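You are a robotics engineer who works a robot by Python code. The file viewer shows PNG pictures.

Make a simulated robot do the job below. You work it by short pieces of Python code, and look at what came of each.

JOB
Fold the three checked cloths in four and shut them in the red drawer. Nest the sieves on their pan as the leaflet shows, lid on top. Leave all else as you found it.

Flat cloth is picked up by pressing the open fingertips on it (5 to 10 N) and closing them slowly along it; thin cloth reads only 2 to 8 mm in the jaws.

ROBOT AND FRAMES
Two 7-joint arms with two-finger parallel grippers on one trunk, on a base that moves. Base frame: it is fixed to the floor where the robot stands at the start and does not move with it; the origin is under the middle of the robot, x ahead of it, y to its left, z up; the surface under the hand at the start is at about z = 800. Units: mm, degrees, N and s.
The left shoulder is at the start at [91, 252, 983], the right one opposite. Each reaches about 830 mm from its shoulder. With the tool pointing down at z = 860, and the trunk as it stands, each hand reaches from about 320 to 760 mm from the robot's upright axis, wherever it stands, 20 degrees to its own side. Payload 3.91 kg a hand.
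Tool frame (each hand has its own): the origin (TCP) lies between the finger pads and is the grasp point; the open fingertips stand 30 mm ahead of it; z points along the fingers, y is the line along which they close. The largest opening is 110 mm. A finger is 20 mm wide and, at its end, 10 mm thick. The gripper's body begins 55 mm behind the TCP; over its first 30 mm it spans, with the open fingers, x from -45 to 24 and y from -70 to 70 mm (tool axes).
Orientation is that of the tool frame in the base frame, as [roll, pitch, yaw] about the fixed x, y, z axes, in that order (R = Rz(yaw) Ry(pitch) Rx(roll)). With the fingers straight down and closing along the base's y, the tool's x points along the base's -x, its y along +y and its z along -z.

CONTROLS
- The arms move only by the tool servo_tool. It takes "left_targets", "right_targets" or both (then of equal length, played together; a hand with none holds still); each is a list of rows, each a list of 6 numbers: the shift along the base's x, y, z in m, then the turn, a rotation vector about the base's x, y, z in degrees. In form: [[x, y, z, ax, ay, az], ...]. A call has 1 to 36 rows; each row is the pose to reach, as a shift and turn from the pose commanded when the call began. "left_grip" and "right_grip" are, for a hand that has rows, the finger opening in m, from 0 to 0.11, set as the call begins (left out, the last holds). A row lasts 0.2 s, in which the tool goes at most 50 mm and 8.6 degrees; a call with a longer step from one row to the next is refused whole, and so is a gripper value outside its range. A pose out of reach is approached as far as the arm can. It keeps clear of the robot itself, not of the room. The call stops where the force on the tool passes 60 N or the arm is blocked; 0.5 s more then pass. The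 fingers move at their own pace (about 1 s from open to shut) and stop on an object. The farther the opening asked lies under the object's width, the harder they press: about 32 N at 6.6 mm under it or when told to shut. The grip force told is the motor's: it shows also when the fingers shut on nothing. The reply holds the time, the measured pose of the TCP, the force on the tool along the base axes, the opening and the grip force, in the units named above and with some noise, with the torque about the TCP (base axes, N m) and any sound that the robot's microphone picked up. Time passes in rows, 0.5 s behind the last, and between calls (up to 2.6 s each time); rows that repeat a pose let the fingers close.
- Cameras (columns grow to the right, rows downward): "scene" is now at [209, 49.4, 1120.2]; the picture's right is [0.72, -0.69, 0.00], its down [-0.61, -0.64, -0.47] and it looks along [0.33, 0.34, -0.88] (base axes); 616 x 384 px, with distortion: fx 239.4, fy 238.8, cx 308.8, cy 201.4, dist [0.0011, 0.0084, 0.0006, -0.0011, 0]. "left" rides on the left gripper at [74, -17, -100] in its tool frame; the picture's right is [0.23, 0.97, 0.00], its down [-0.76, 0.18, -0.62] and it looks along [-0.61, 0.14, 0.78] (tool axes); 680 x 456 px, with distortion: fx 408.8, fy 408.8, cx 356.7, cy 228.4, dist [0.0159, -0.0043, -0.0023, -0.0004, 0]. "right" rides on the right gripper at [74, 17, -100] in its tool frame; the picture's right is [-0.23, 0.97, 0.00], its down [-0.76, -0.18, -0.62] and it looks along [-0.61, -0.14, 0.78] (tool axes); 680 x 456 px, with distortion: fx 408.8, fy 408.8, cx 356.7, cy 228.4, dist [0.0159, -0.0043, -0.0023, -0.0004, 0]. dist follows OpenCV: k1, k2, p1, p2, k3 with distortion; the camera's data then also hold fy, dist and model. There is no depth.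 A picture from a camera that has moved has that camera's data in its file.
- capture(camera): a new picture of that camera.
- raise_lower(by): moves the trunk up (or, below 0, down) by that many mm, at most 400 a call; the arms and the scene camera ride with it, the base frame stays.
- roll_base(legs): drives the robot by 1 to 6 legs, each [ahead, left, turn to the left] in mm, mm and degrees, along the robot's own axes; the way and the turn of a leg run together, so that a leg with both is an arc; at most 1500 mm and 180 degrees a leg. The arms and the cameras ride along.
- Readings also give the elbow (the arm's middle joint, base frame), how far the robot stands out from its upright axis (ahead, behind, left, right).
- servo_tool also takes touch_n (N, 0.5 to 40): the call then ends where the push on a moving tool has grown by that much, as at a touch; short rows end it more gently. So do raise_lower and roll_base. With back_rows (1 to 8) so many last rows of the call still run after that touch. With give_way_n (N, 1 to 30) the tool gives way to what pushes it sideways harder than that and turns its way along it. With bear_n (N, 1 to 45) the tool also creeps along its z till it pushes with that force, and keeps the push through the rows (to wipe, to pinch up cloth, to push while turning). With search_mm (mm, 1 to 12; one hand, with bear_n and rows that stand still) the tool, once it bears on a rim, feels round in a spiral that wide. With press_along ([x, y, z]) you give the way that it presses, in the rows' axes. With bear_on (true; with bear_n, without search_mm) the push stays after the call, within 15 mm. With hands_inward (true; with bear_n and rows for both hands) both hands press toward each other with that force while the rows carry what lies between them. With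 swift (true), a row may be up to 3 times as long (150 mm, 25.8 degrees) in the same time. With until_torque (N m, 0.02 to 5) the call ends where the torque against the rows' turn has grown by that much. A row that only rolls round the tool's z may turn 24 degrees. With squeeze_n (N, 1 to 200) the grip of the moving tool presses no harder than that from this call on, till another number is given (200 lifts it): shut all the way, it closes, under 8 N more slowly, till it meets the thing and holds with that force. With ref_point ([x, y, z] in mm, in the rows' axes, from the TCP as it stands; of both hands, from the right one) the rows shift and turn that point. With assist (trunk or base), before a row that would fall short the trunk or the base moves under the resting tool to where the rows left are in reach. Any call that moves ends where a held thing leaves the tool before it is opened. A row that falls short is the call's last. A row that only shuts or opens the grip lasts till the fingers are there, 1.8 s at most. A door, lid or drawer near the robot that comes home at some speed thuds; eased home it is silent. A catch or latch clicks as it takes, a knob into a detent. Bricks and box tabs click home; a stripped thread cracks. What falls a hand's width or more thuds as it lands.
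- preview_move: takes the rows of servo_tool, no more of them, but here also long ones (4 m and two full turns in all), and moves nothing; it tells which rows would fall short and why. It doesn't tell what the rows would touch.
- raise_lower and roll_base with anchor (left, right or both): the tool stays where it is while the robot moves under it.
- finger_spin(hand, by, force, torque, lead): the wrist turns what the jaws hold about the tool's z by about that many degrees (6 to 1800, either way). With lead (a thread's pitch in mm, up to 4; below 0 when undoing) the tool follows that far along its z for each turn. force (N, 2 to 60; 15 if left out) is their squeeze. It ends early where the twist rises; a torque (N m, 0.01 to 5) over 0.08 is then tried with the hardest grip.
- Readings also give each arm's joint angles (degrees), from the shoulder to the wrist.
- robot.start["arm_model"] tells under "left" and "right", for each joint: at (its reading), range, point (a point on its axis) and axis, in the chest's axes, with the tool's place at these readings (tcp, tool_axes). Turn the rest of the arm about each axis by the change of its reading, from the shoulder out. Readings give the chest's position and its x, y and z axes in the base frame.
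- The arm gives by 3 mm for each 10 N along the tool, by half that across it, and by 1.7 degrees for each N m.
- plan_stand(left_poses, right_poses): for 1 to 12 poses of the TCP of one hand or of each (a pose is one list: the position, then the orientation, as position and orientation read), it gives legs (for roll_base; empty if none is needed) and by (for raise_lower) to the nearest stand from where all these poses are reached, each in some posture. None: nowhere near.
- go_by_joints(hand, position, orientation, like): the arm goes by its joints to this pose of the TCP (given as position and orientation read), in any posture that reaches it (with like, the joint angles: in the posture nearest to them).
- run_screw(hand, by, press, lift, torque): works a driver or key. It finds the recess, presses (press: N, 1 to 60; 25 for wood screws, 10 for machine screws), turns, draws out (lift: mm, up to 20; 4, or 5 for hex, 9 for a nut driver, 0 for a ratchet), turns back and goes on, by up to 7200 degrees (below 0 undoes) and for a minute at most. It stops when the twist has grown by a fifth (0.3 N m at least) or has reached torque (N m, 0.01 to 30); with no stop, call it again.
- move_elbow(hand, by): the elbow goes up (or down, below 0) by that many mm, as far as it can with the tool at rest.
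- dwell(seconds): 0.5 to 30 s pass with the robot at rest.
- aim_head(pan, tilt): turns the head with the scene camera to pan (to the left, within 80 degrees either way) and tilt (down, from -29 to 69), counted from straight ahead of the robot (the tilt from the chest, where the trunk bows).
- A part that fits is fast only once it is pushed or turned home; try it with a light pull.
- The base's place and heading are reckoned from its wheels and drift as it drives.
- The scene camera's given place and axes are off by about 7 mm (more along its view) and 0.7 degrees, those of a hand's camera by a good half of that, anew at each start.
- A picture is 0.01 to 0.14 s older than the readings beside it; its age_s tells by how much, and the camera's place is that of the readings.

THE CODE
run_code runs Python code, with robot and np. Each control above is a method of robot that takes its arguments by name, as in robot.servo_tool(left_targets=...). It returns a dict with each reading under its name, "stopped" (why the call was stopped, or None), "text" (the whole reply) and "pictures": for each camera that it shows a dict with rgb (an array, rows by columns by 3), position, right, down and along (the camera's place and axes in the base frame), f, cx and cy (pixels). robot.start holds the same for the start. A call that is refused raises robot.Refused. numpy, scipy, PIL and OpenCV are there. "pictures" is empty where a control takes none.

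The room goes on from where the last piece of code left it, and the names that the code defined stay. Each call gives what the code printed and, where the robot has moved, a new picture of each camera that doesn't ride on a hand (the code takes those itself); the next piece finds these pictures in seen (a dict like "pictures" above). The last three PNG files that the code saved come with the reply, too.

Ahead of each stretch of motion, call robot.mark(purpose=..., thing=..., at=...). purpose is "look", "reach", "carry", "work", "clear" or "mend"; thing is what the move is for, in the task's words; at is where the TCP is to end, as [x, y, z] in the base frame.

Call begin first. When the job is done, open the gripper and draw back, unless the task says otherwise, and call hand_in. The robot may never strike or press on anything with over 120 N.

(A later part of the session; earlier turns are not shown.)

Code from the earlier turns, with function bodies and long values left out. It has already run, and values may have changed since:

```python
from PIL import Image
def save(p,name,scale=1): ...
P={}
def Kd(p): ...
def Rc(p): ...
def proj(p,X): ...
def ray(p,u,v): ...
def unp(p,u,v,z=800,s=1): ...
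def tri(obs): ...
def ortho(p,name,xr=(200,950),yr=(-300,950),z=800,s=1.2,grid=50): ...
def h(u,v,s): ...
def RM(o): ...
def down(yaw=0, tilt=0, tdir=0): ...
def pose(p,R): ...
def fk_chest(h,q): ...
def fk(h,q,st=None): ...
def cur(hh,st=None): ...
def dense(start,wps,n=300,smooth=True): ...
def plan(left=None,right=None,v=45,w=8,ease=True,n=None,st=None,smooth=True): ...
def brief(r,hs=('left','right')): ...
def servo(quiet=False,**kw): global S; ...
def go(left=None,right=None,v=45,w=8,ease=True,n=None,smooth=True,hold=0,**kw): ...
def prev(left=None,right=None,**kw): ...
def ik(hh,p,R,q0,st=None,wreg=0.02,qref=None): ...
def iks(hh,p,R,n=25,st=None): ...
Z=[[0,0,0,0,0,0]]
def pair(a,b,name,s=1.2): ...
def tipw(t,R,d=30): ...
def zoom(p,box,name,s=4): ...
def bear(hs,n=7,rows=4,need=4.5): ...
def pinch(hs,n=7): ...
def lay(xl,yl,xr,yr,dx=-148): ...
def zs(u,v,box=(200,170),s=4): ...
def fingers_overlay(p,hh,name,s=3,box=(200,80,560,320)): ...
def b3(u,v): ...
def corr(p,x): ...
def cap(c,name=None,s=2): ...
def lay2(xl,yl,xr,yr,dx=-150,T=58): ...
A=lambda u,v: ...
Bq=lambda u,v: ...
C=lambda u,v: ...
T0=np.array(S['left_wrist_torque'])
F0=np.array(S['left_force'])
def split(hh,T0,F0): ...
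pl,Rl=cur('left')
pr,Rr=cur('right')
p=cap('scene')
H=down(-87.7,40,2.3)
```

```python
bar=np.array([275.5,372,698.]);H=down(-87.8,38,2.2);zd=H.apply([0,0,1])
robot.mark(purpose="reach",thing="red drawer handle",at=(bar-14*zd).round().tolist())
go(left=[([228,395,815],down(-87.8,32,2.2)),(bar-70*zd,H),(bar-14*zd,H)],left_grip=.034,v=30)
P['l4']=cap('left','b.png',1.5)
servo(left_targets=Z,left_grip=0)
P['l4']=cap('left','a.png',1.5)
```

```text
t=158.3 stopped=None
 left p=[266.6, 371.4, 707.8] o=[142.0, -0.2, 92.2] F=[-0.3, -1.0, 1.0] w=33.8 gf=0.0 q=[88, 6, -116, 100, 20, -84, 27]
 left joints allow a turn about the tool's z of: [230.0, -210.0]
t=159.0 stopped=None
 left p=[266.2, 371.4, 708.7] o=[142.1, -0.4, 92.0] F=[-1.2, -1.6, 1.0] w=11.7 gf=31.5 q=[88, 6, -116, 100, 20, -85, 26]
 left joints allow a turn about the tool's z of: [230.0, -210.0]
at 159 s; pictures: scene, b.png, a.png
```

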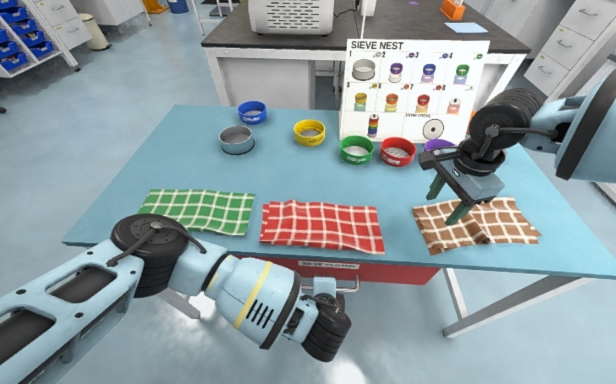

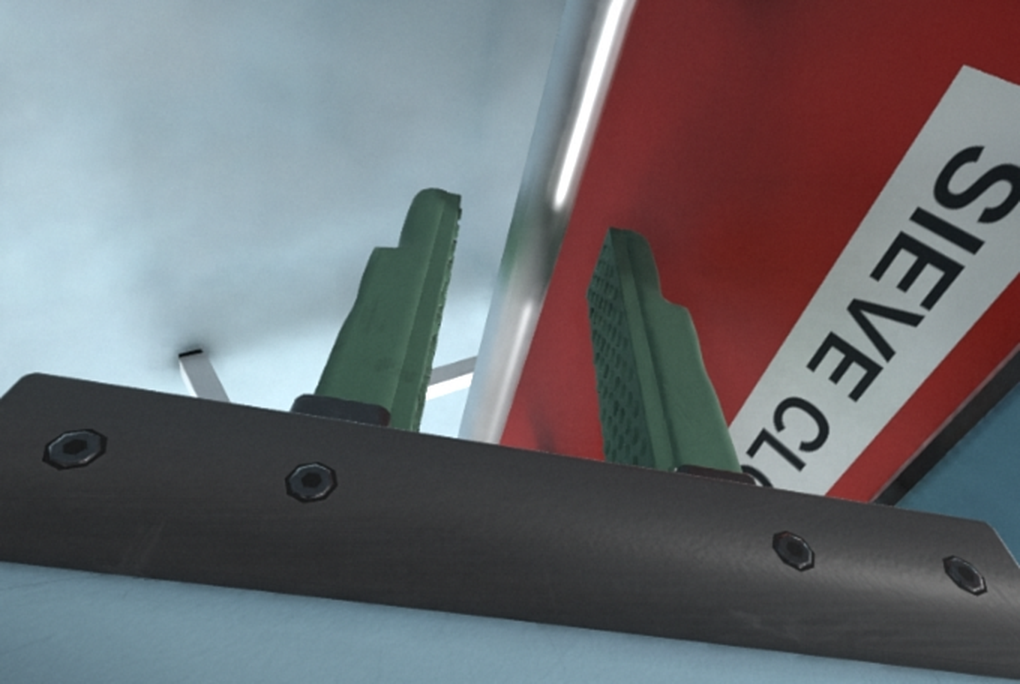

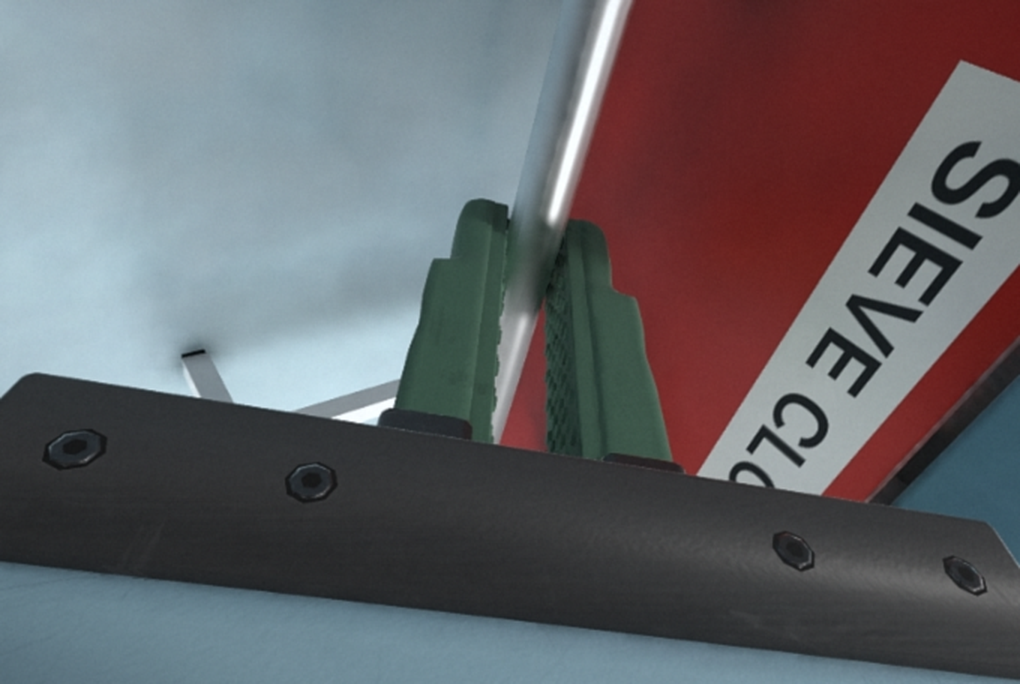

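```python
dd=np.array([-np.cos(np.radians(2.2)),-np.sin(np.radians(2.2)),0])
def hp(d,t):
    R=down(-87.8,t,2.2); return (bar+d*dd-14*R.apply([0,0,1]),R)
prev(left=[hp(170,30),hp(280,24)],v=20)
robot.mark(purpose="work",thing="red drawer",at=hp(170,30)[0].round().tolist())
go(left=[hp(170,30)],v=20)
cap('left','a.png',1.5);
```

```text
16 rows: left hand would fall short: row 15, 16 (row 15: the arm would meet the robot's body; short by 20.0 mm and 1.0 degrees; no clear posture reaches the last pose from here; it does with the base -71.0 mm ahead and 71.0 to the left; it does with the tool turned by [-1.0, 15.0, 0.0] degrees about the base axes; with assist the robot looks for a place from which the rows are in reach)
t=161.4 stopped=None
 left p=[105.5, 366.4, 710.5] o=[148.8, -0.4, 92.2] F=[11.8, 0.3, 3.4] w=11.7 gf=32.2 q=[79, 1, -121, 115, 19, -103, 38]
 left joints allow a turn about the tool's z of: [90.0, -200.0]
at 161 s; pictures: scene, a.png
```

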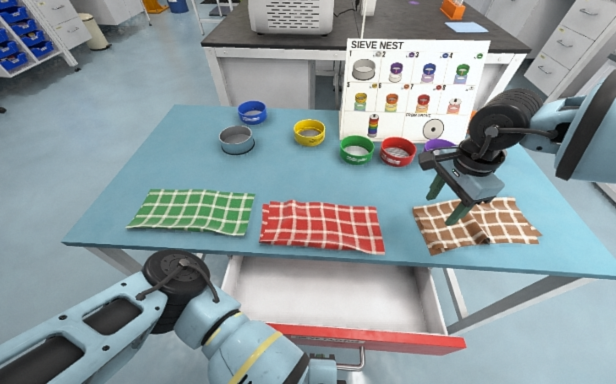

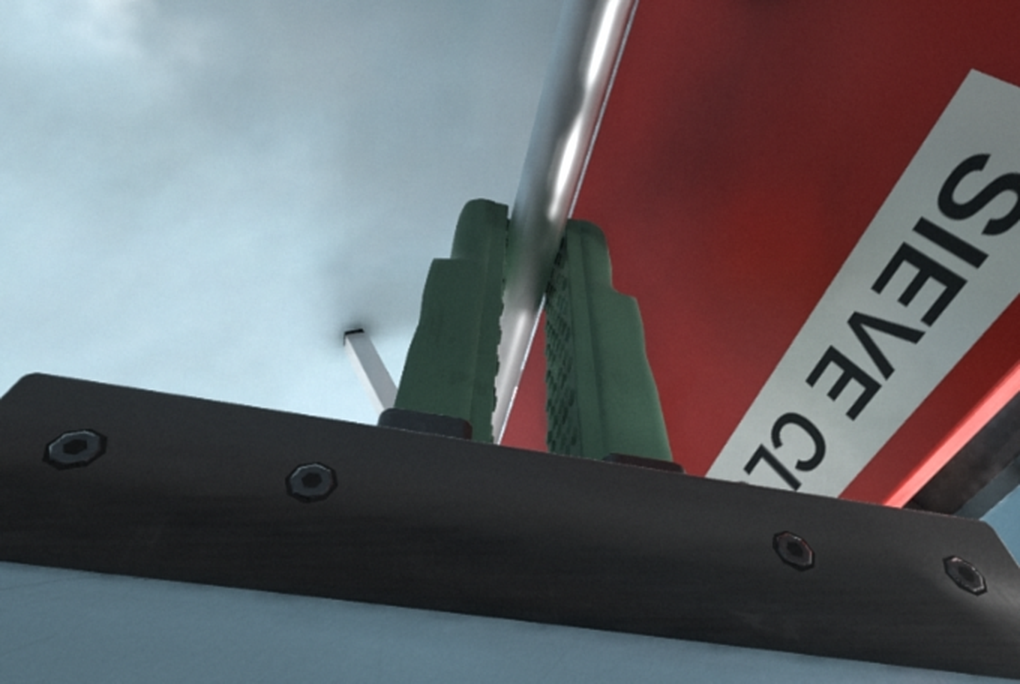

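```python
def hp2(extra,t):
    p0,R0=cur('left'); b=p0+14*R0.apply([0,0,1]); R=down(-87.8,t,2.2); return (b+extra*dd-14*R.apply([0,0,1]),R)
w=hp2(80,25);prev(left=[w],v=14)
robot.mark(purpose="work",thing="red drawer",at=w[0].round().tolist())
go(left=[w],v=14)
cap('left','a.png',1.5);
```

```text
7 rows: every row is in reach
t=163.2 stopped=None
 left p=[26.2, 364.0, 712.4] o=[154.8, -0.4, 92.1] F=[10.4, 2.0, 7.4] w=11.7 gf=31.9 q=[71, -2, -123, 118, 20, -108, 42]
 left joints allow a turn about the tool's z of: [80.0, -140.0]
at 163 s; pictures: scene, a.png
```

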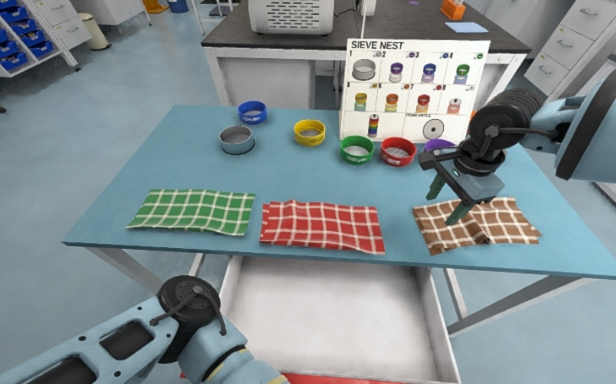

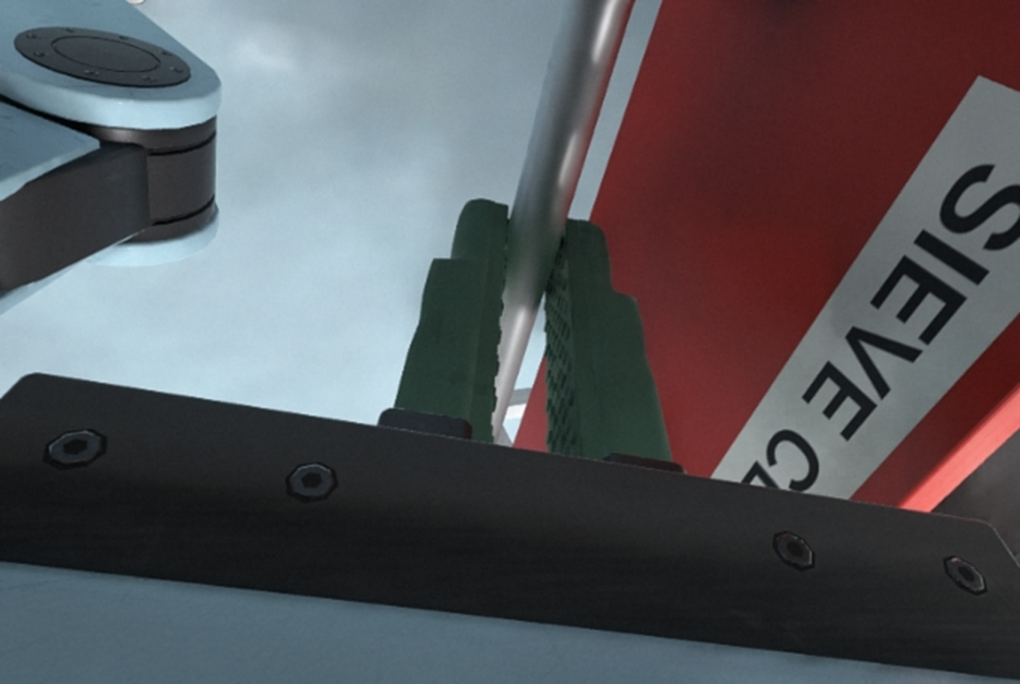

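```python
p0,R0=cur('left');G=down(2)
path=[(p0-28*R0.apply([0,0,1])+[0,0,4],R0),([20,400,810],down(-80,12,2)),([130,520,900],down(-45)),([330,690,910],down(-8)),([408,728,850],G)]
prev(left=path)
robot.mark(purpose="clear",thing="red drawer handle",at=[20,400,810])
servo(left_targets=Z,left_grip=.032,quiet=True)
robot.mark(purpose="reach",thing="green checked cloth, middle of the strip",at=[408,728,850])
go(left=path)
P['l4']=cap('left','a.png',1.5)
ortho(P['l4'],'b.png',xr=(320,500),yr=(560,900),z=803,s=3.5,grid=10)
p=cap('scene','c.png',2);P['s8']=p
```

```text
17 rows: left hand would fall short: row 1, 2, 3, 4, 5, 6, 7, 8, 9, 10, 11, 12, 13 (row 1: the arm would meet the robot's body; short by 14.0 mm and 0.0 degrees; another posture of the arm reaches the last pose; with assist the robot looks for a place from which the rows are in reach)
t=164.8 stopped=None
 left p=[18.3, 363.3, 721.4] o=[155.9, 0.9, 92.7] F=[-0.1, -0.7, 0.3] w=31.8 gf=0.0 q=[71, -2, -122, 121, 20, -109, 43]
 left hand out of reach, approached as far as the arm can: row 1 (row 1: the arm would meet the robot's body; short by 12.0 mm and 0.0 degrees) | left joints allow a turn about the tool's z of: [10.0, -130.0]
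at 165 s; pictures: scene, a.png, b.png, c.png
```

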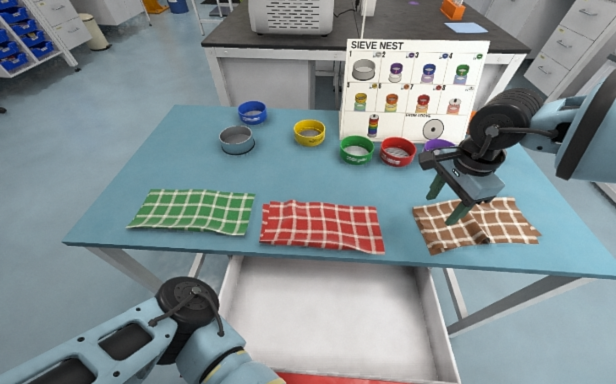

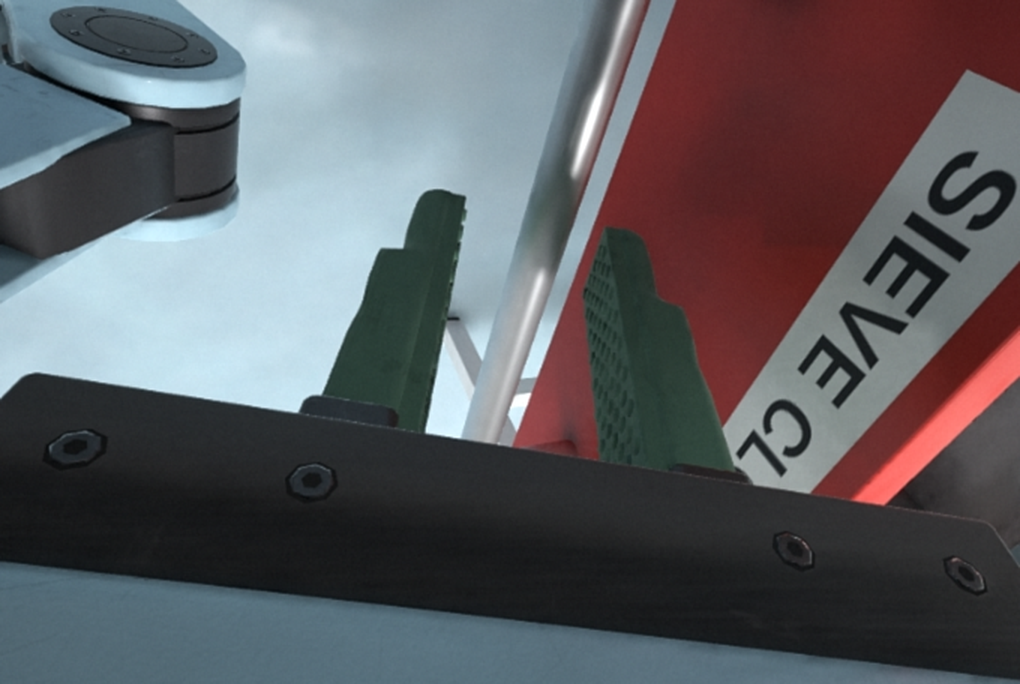

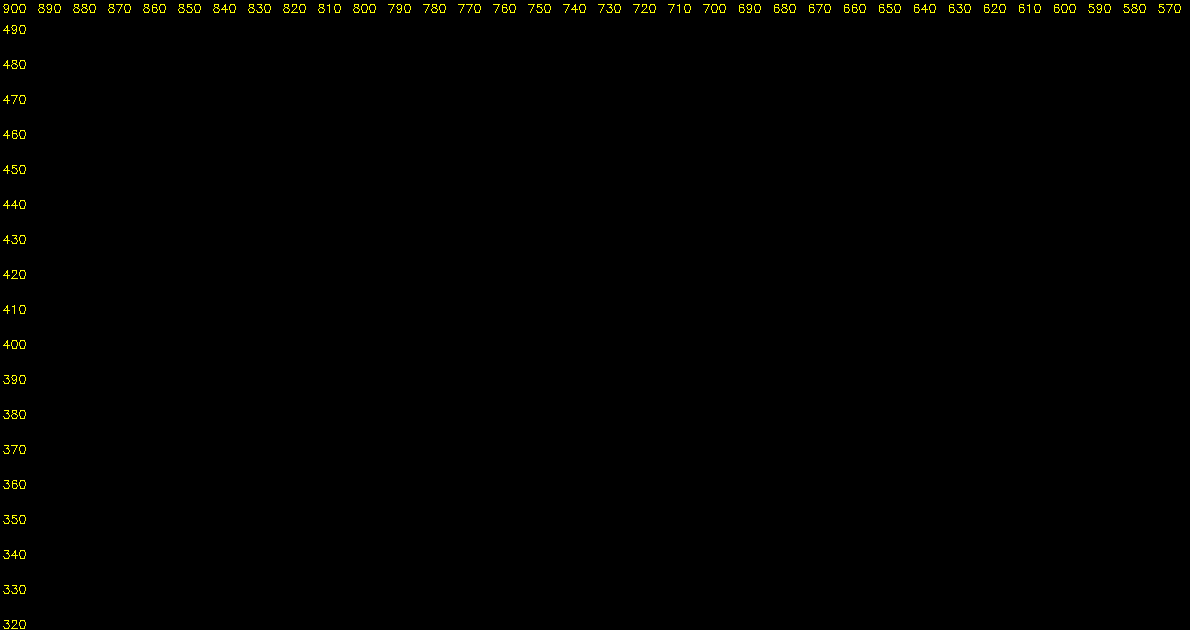

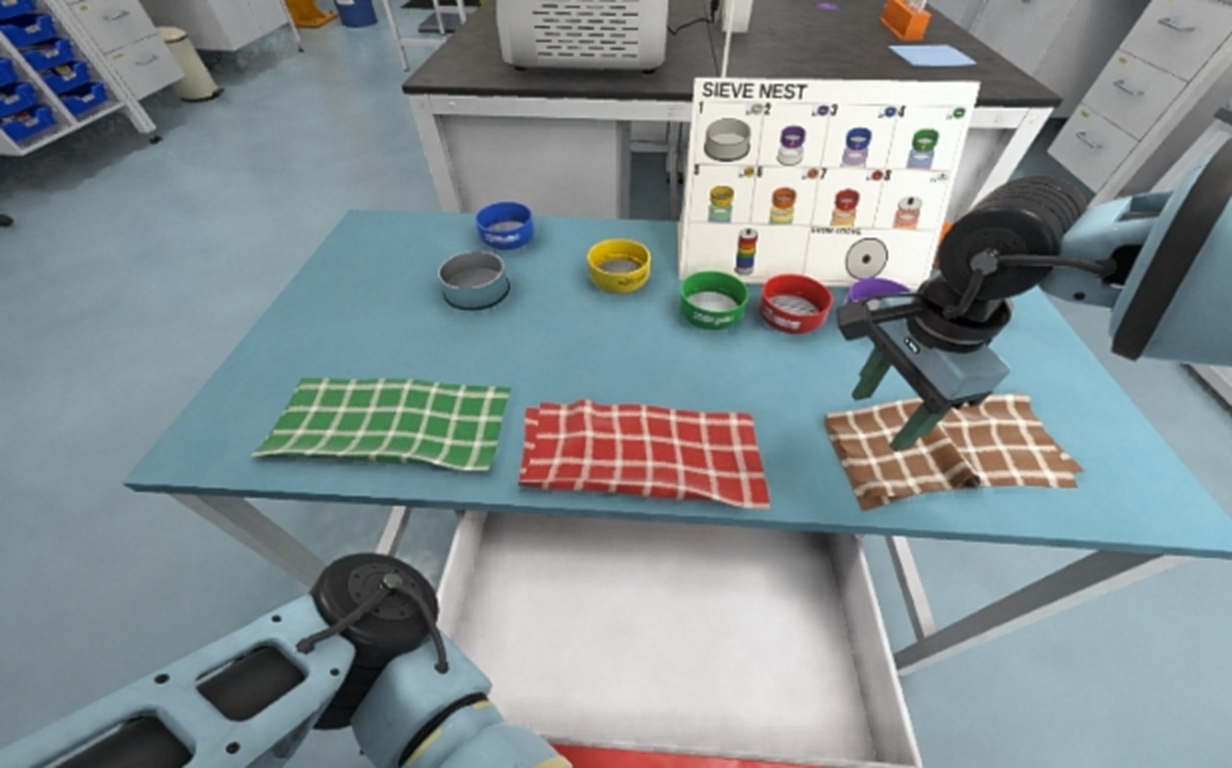

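```python
def okp(left=None,right=None,show=True,**kw):
    r=robot.preview_move(**plan(left,right,**kw)); t=r['text']
    if show or 'every row' not in t: print(t[:260])
    return 'every row' in t
def gop(left=None,right=None,v=45,w=8,**kw):
    if okp(left,right,show=False,v=v,w=w): return go(left,right,v=v,w=w,**kw)
    raise RuntimeError('path not clear')
for t1,dy in((16,10),(12,15),(18,35),(14,35)):
    path=[tipw([33,364+dy,714],down(-87,t1,2)),tipw([36,420,760],down(-85,6,2)),([60,480,850],down(-75)),([170,570,900],down(-45)),([330,690,905],down(-8)),([408,728,850],G)]
    print(t1,dy,okp(left=path))
```

```text
left hand would fall short: row 5, 6, 7, 8, 9, 10 (row 5: joint 4 at its end (1 is at the shoulder); short by 33.0 mm and 4.0 degrees; another posture of the arm reaches the last pose; with assist the robot looks for a place from which the rows are in reach)
16 10 False
left hand would fall short: row 5, 6, 7, 8, 9, 10, 11 (row 5: joint 4 at its end (1 is at the shoulder); short by 20.0 mm and 2.0 degrees; another posture of the arm reaches the last pose; with assist the robot looks for a place from which the rows are in reac
12 15 False
left hand would fall short: row 5, 6, 7, 8, 9, 10 (row 5: joint 4 at its end (1 is at the shoulder); short by 33.0 mm and 4.0 degrees; another posture of the arm reaches the last pose; with assist the robot looks for a place from which the rows are in reach)
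18 35 False
left hand would fall short: row 5, 6, 7, 8, 9, 10 (row 5: joint 4 at its end (1 is at the shoulder); short by 33.0 mm and 4.0 degrees; another posture of the arm reaches the last pose; with assist the robot looks for a place from which the rows are in reach)
14 35 False
at 165 s; pictures: scene
```

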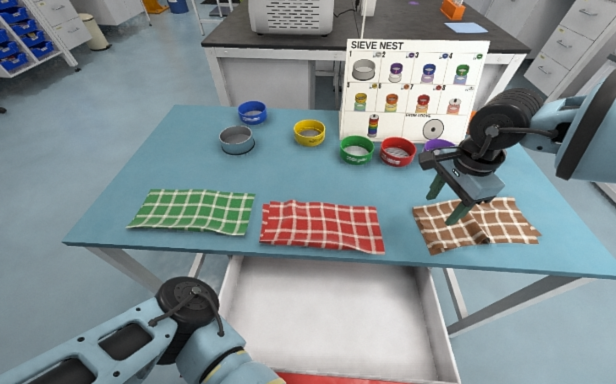

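```python
for t2,y2 in ((0,375),(-8,380),(-15,385)):
    path=[tipw([33,370,714],down(-87,15,2)),tipw([34,y2,755],down(-87,t2+4,2)),tipw([42,y2+5,800],down(-85,t2-4,2)),([170,470,885],down(-50)),([330,670,900],down(-10)),([408,728,850],G)]
    ok=okp(left=path);print(t2,y2,ok)
    if ok: break
```

```text
every row is in reach
0 375 True
at 165 s; pictures: scene
```

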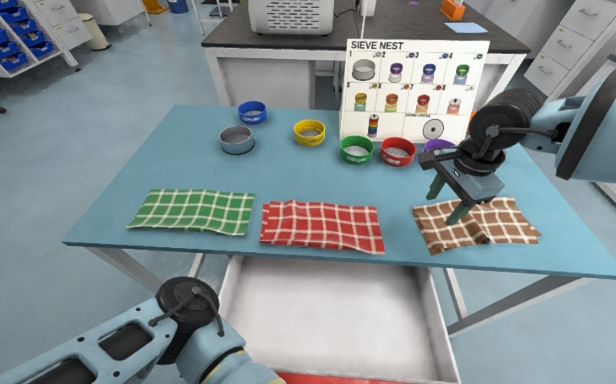

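```python
robot.mark(purpose="reach",thing="green checked cloth, middle of the strip",at=[408,728,850])
gop(left=path,v=38)
P['l4']=cap('left','a.png',1.5)
ortho(P['l4'],'b.png',xr=(320,500),yr=(560,900),z=803,s=3.5,grid=10)
p=cap('scene','c.png',2);P['s8']=p
```

```text
t=169.3 stopped=None
 left p=[407.7, 728.2, 849.9] o=[-179.6, 0.0, -178.3] F=[-0.3, 0.5, -0.1] w=31.8 gf=0.0 q=[92, 49, -73, 84, 75, -87, 34]
 left joints allow a turn about the tool's z of: [200.0, -140.0]
at 169 s; pictures: scene, a.png, b.png, c.png
```

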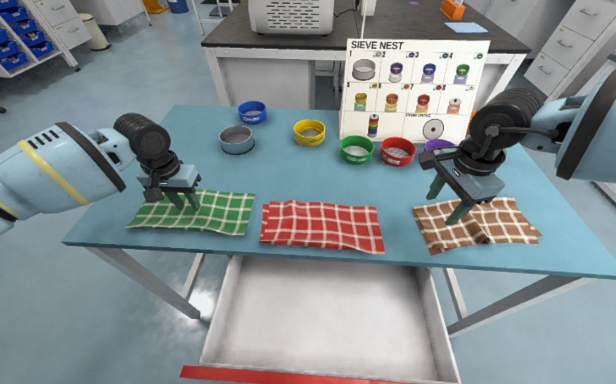

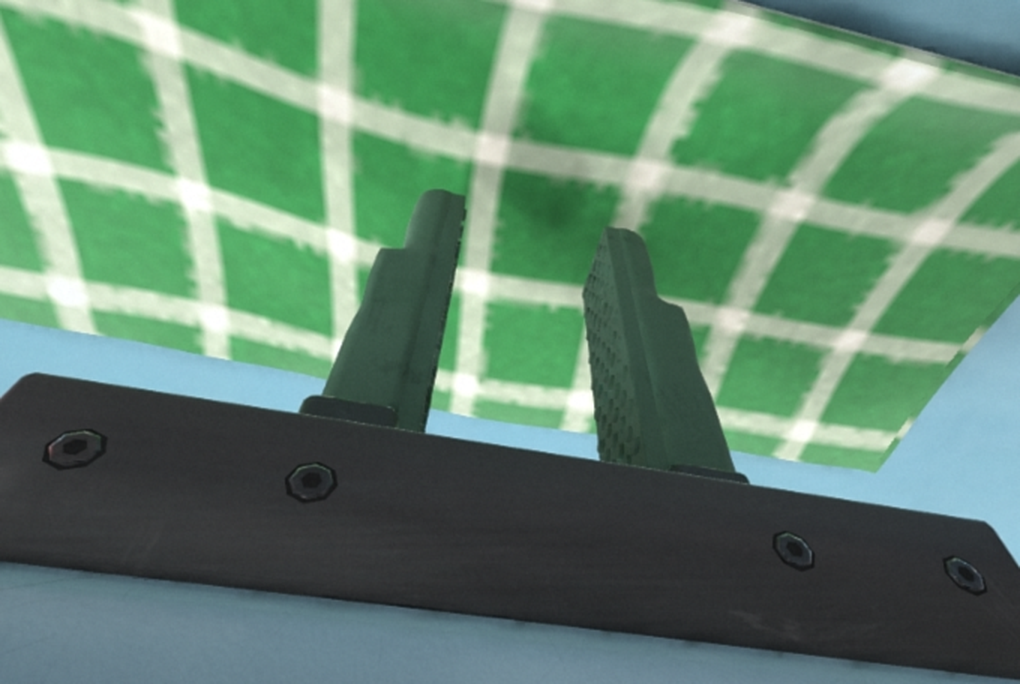

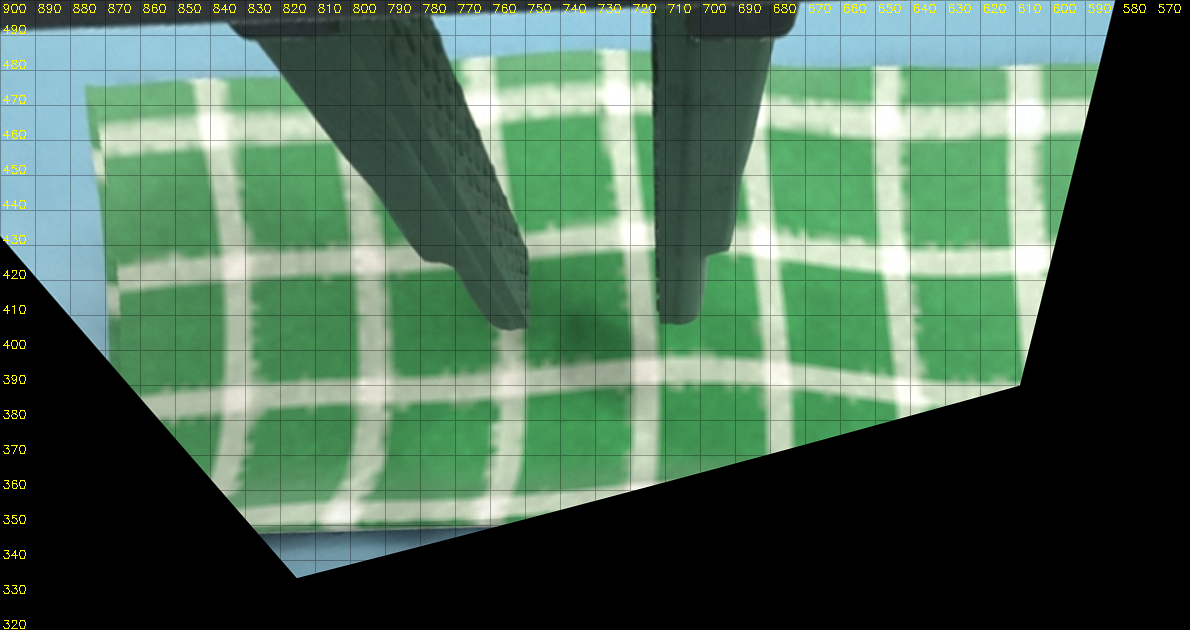

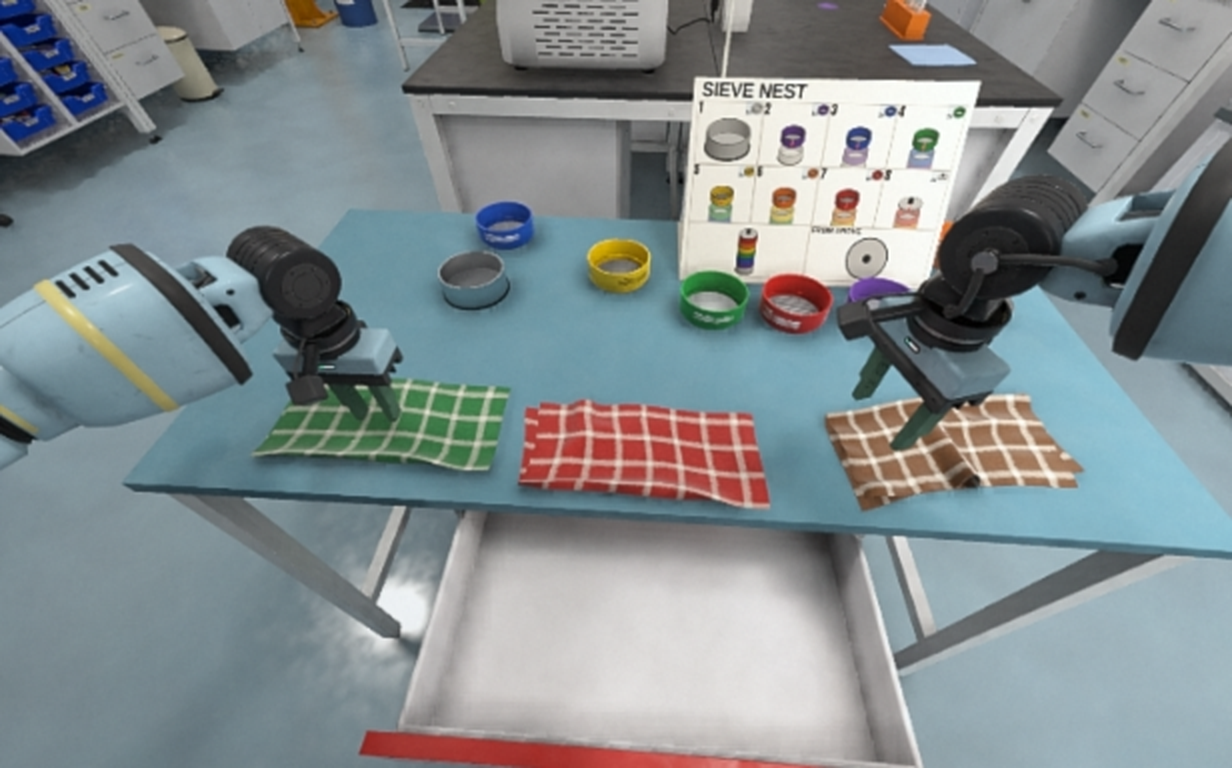

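```python
G=down(3)
robot.mark(purpose="work",thing="green checked cloth, pinch for the second fold",at=[412,721,830])
go(left=[([412,721,842],G),([412,721,833],G)],left_grip=.05,v=10,quiet=True)
if bear(['left'],n=8,rows=3): pinch(['left'],8)
P['l4']=cap('left','a.png',1.5)
p=cap('scene');zoom(p,(110,130,290,250),'c.png',6)
```

```text
bear [9.9] [830.4]
t=176.6 stopped=None
 left p=[412.9, 720.1, 830.4] o=[180.0, 0.3, -176.8] F=[0.0, -0.5, 8.7] w=2.4 gf=10.5 q=[90, 47, -73, 82, 73, -86, 35]
 left joints allow a turn about the tool's z of: [210.0, -140.0]
at 177 s; pictures: scene, a.png, c.png
```

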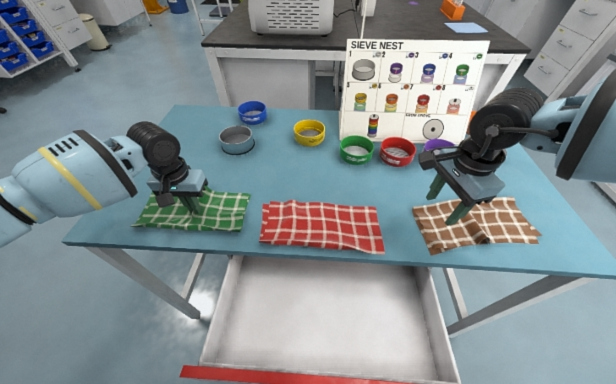

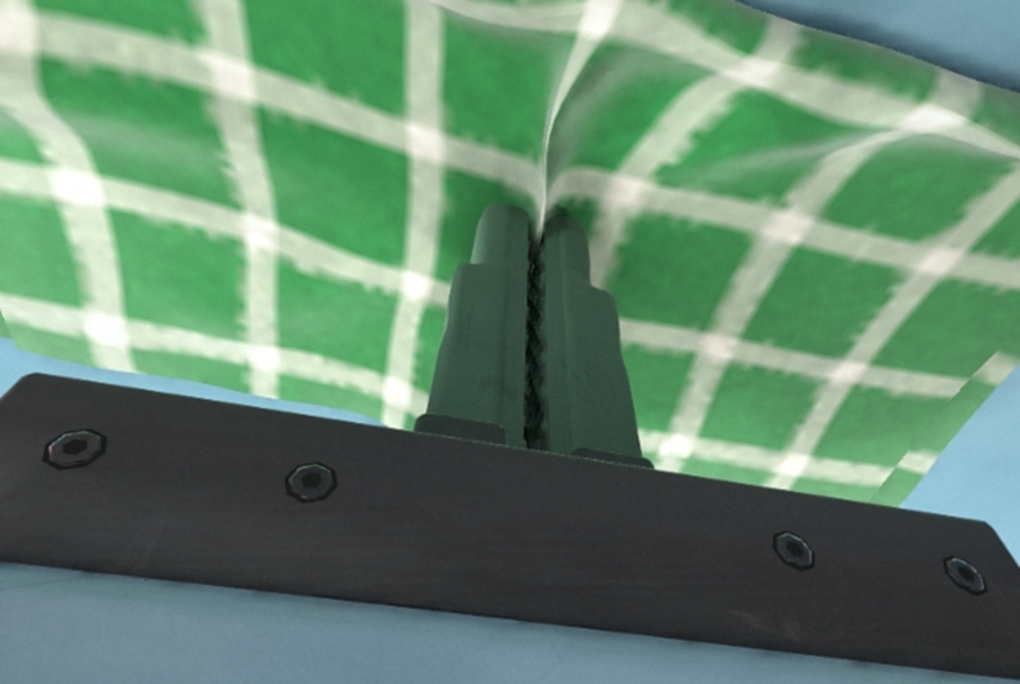

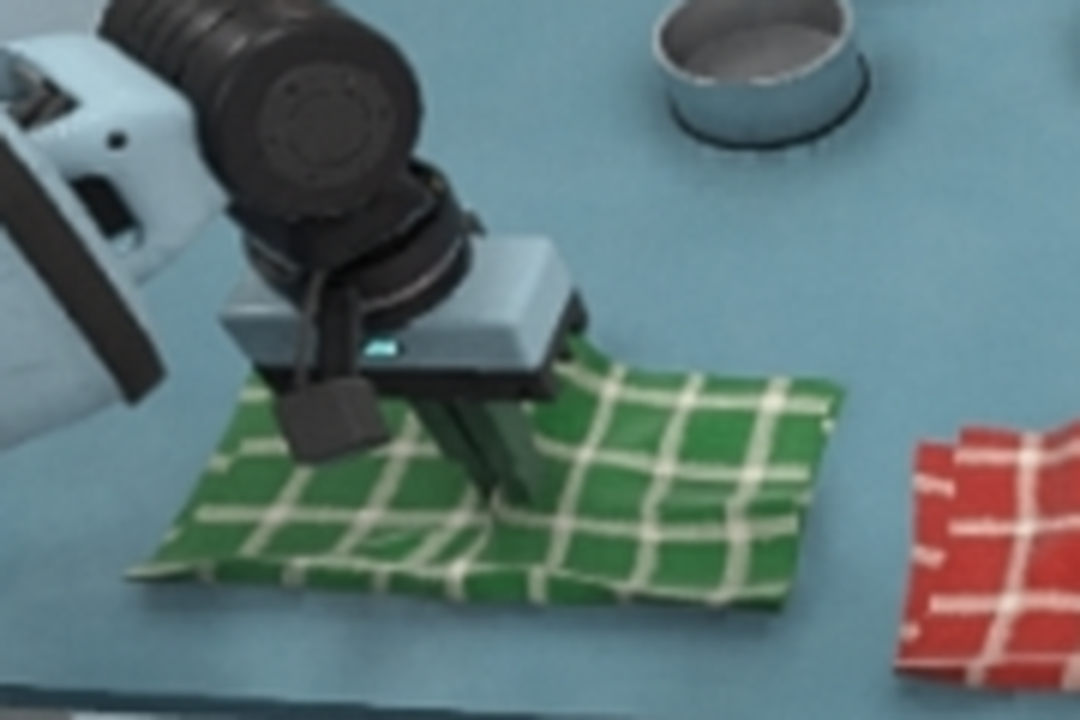

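```python
a=ortho(P['s8'],None,xr=(310,520),yr=(550,910),z=803,s=3,grid=25);b=ortho(p,None,xr=(310,520),yr=(550,910),z=803,s=3,grid=25)
Image.fromarray(np.vstack([a,b])).save('a.png')
```

```text
at 177 s; pictures: a.png
```

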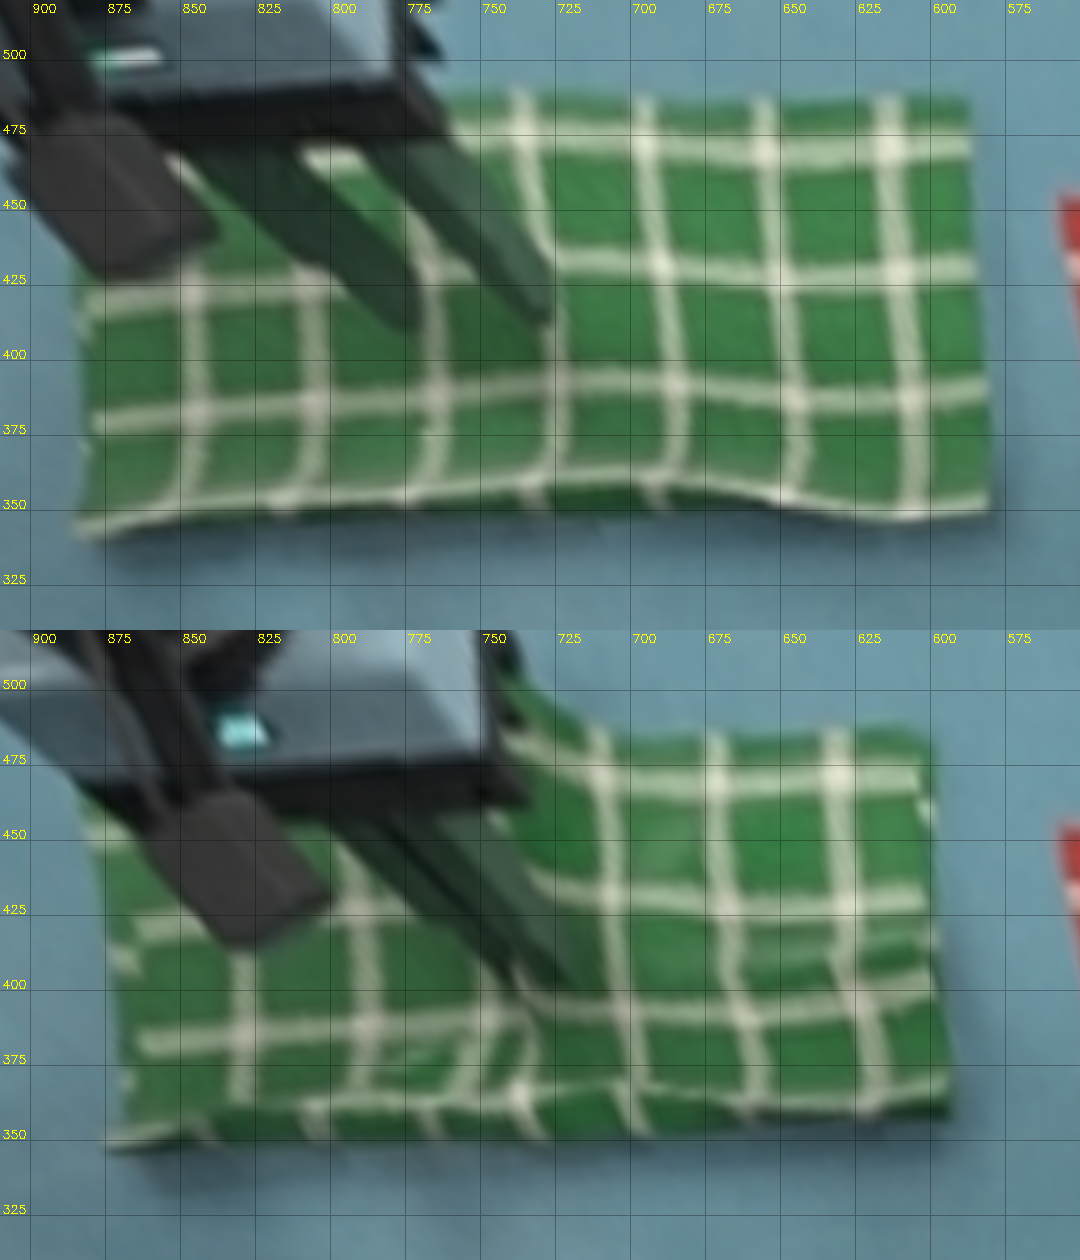

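```python
robot.mark(purpose="work",thing="green checked cloth, second fold",at=[413,720,872])
go(left=[([413,720,872],G)],v=14)
P['l4']=cap('left','a.png',1.5)
p=cap('scene');zoom(p,(110,130,290,250),'c.png',6)
ortho(p,'b.png',xr=(310,520),yr=(550,910),z=803,s=3,grid=25);
```

```text
t=178.0 stopped=None
 left p=[412.7, 720.1, 867.6] o=[179.9, -0.5, -176.8] F=[0.0, 0.0, -0.2] w=2.4 gf=10.9 q=[93, 48, -71, 84, 75, -91, 36]
 left joints allow a turn about the tool's z of: [210.0, -140.0]
at 178 s; pictures: scene, a.png, c.png, b.png
```

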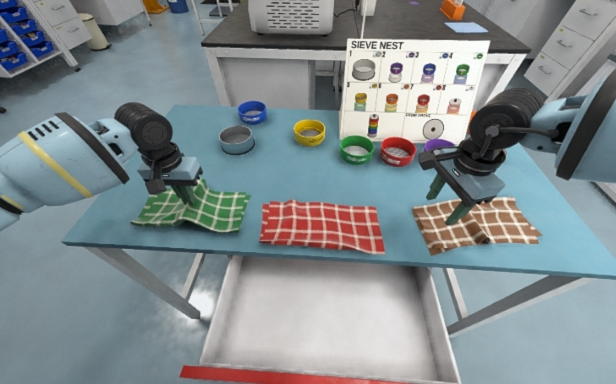

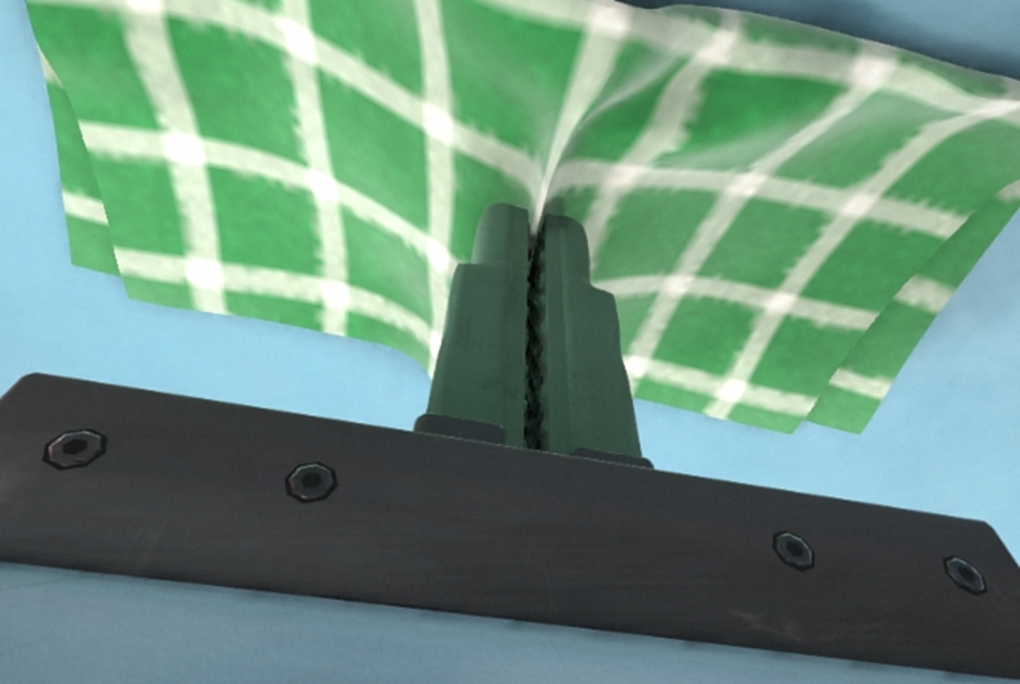

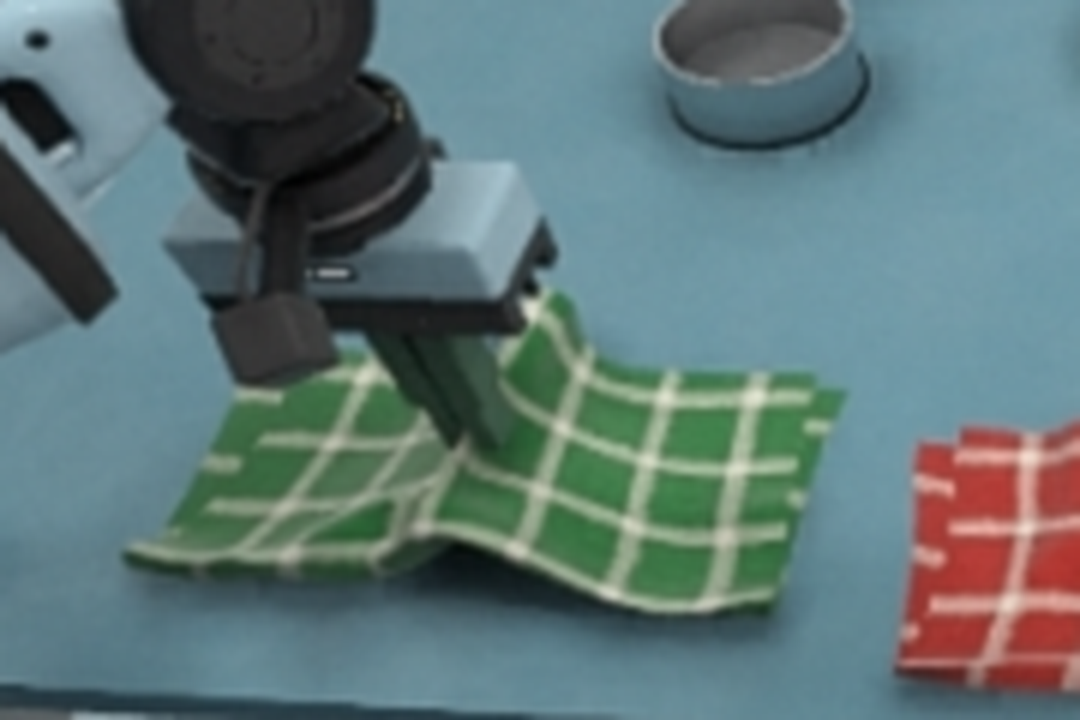

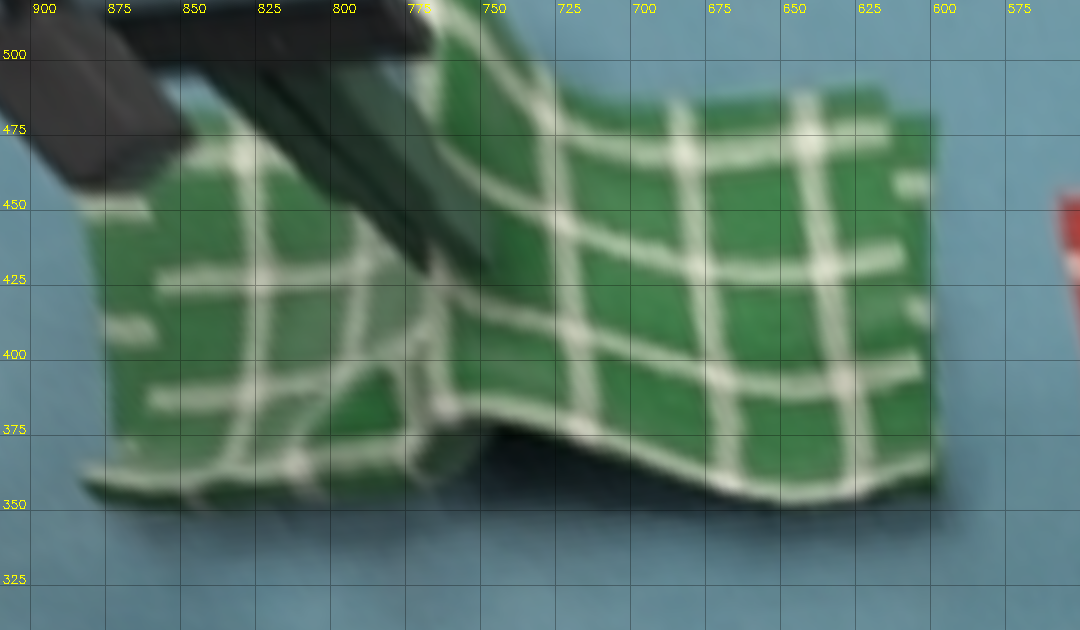

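```python
robot.mark(purpose="mend",thing="green checked cloth, take both layers",at=[405,719,831])
go(left=[([411,719.5,868],G),([406,719,850],G),([405,719,834],G)],left_grip=.058,v=12,quiet=True)
ok=bear(['left'],n=8,rows=3)
P['l4']=cap('left','b.png',1.5)
p=cap('scene');zoom(p,(110,130,290,250),'c.png',6)
```

```text
bear [8.1] [830.5]
at 180 s; pictures: scene, b.png, c.png
```

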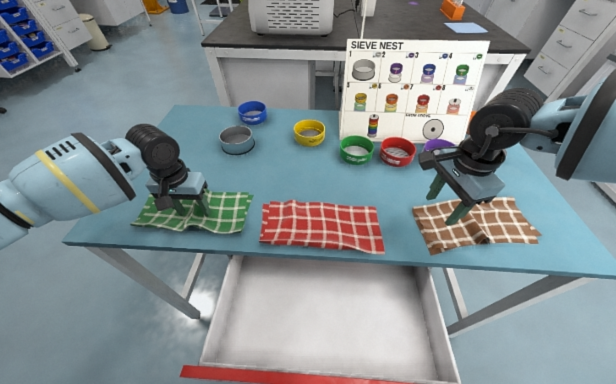

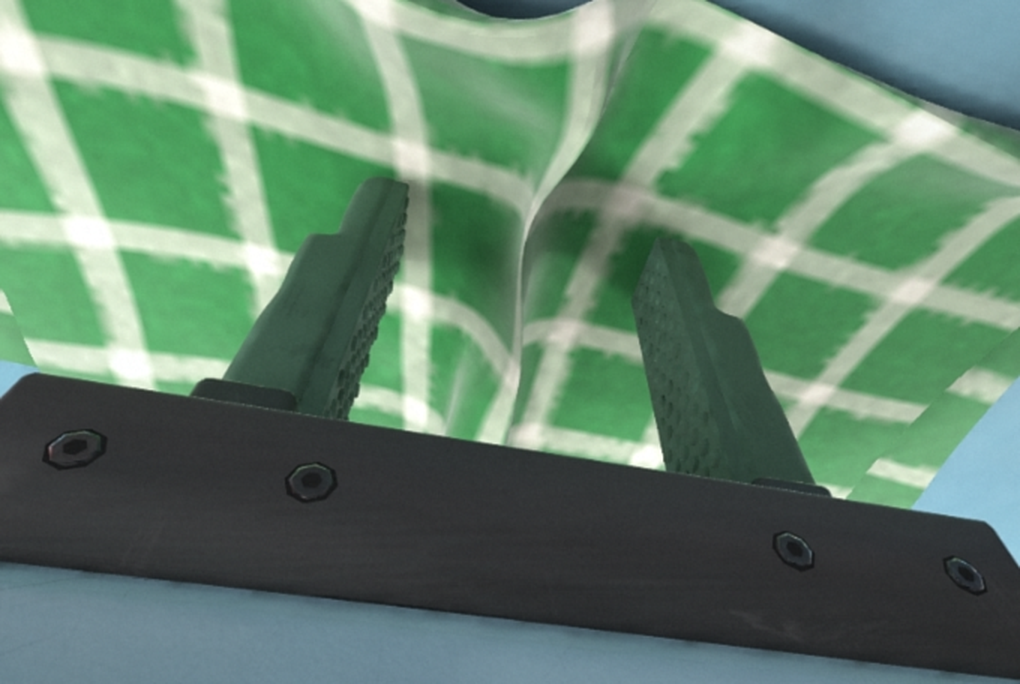

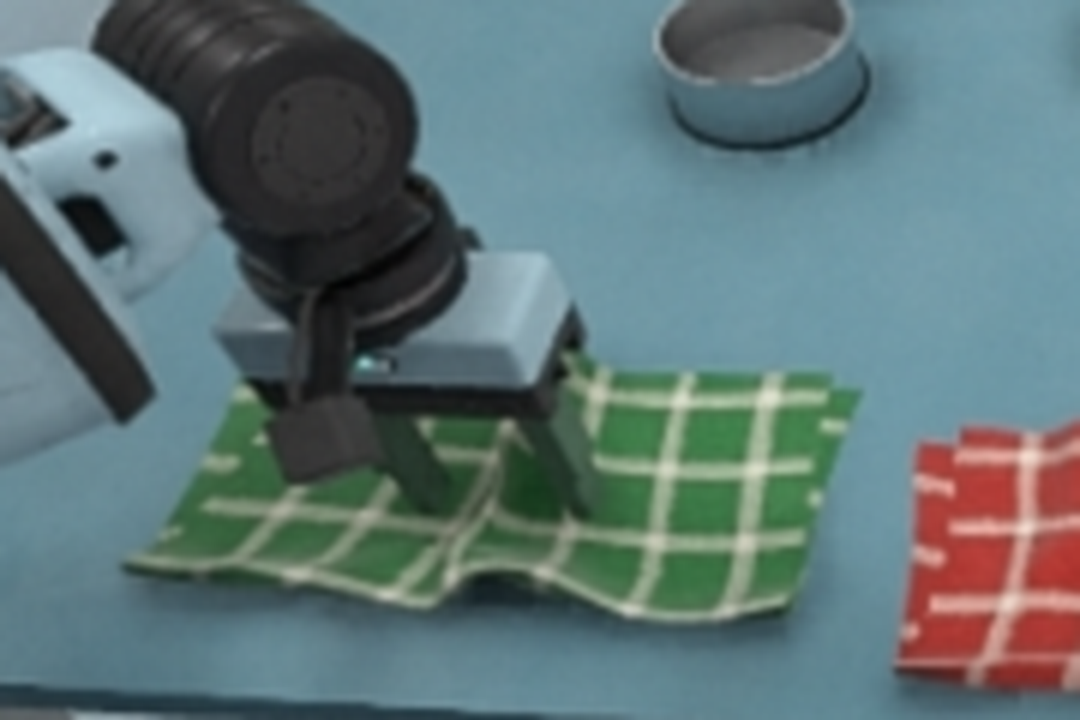

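```python
pinch(['left'],8)
P['l4']=cap('left','a.png',1.5)
p=cap('scene');zoom(p,(110,130,290,250),'c.png',6)
ortho(p,'b.png',xr=(310,520),yr=(550,910),z=803,s=3,grid=25);
```

```text
t=182.4 stopped=None
 left p=[405.3, 718.0, 830.8] o=[179.9, 0.2, -177.2] F=[0.6, -0.7, 7.0] w=9.5 gf=29.6 q=[89, 48, -71, 84, 73, -87, 36]
 left joints allow a turn about the tool's z of: [210.0, -140.0]
at 182 s; pictures: scene, a.png, c.png, b.png
```

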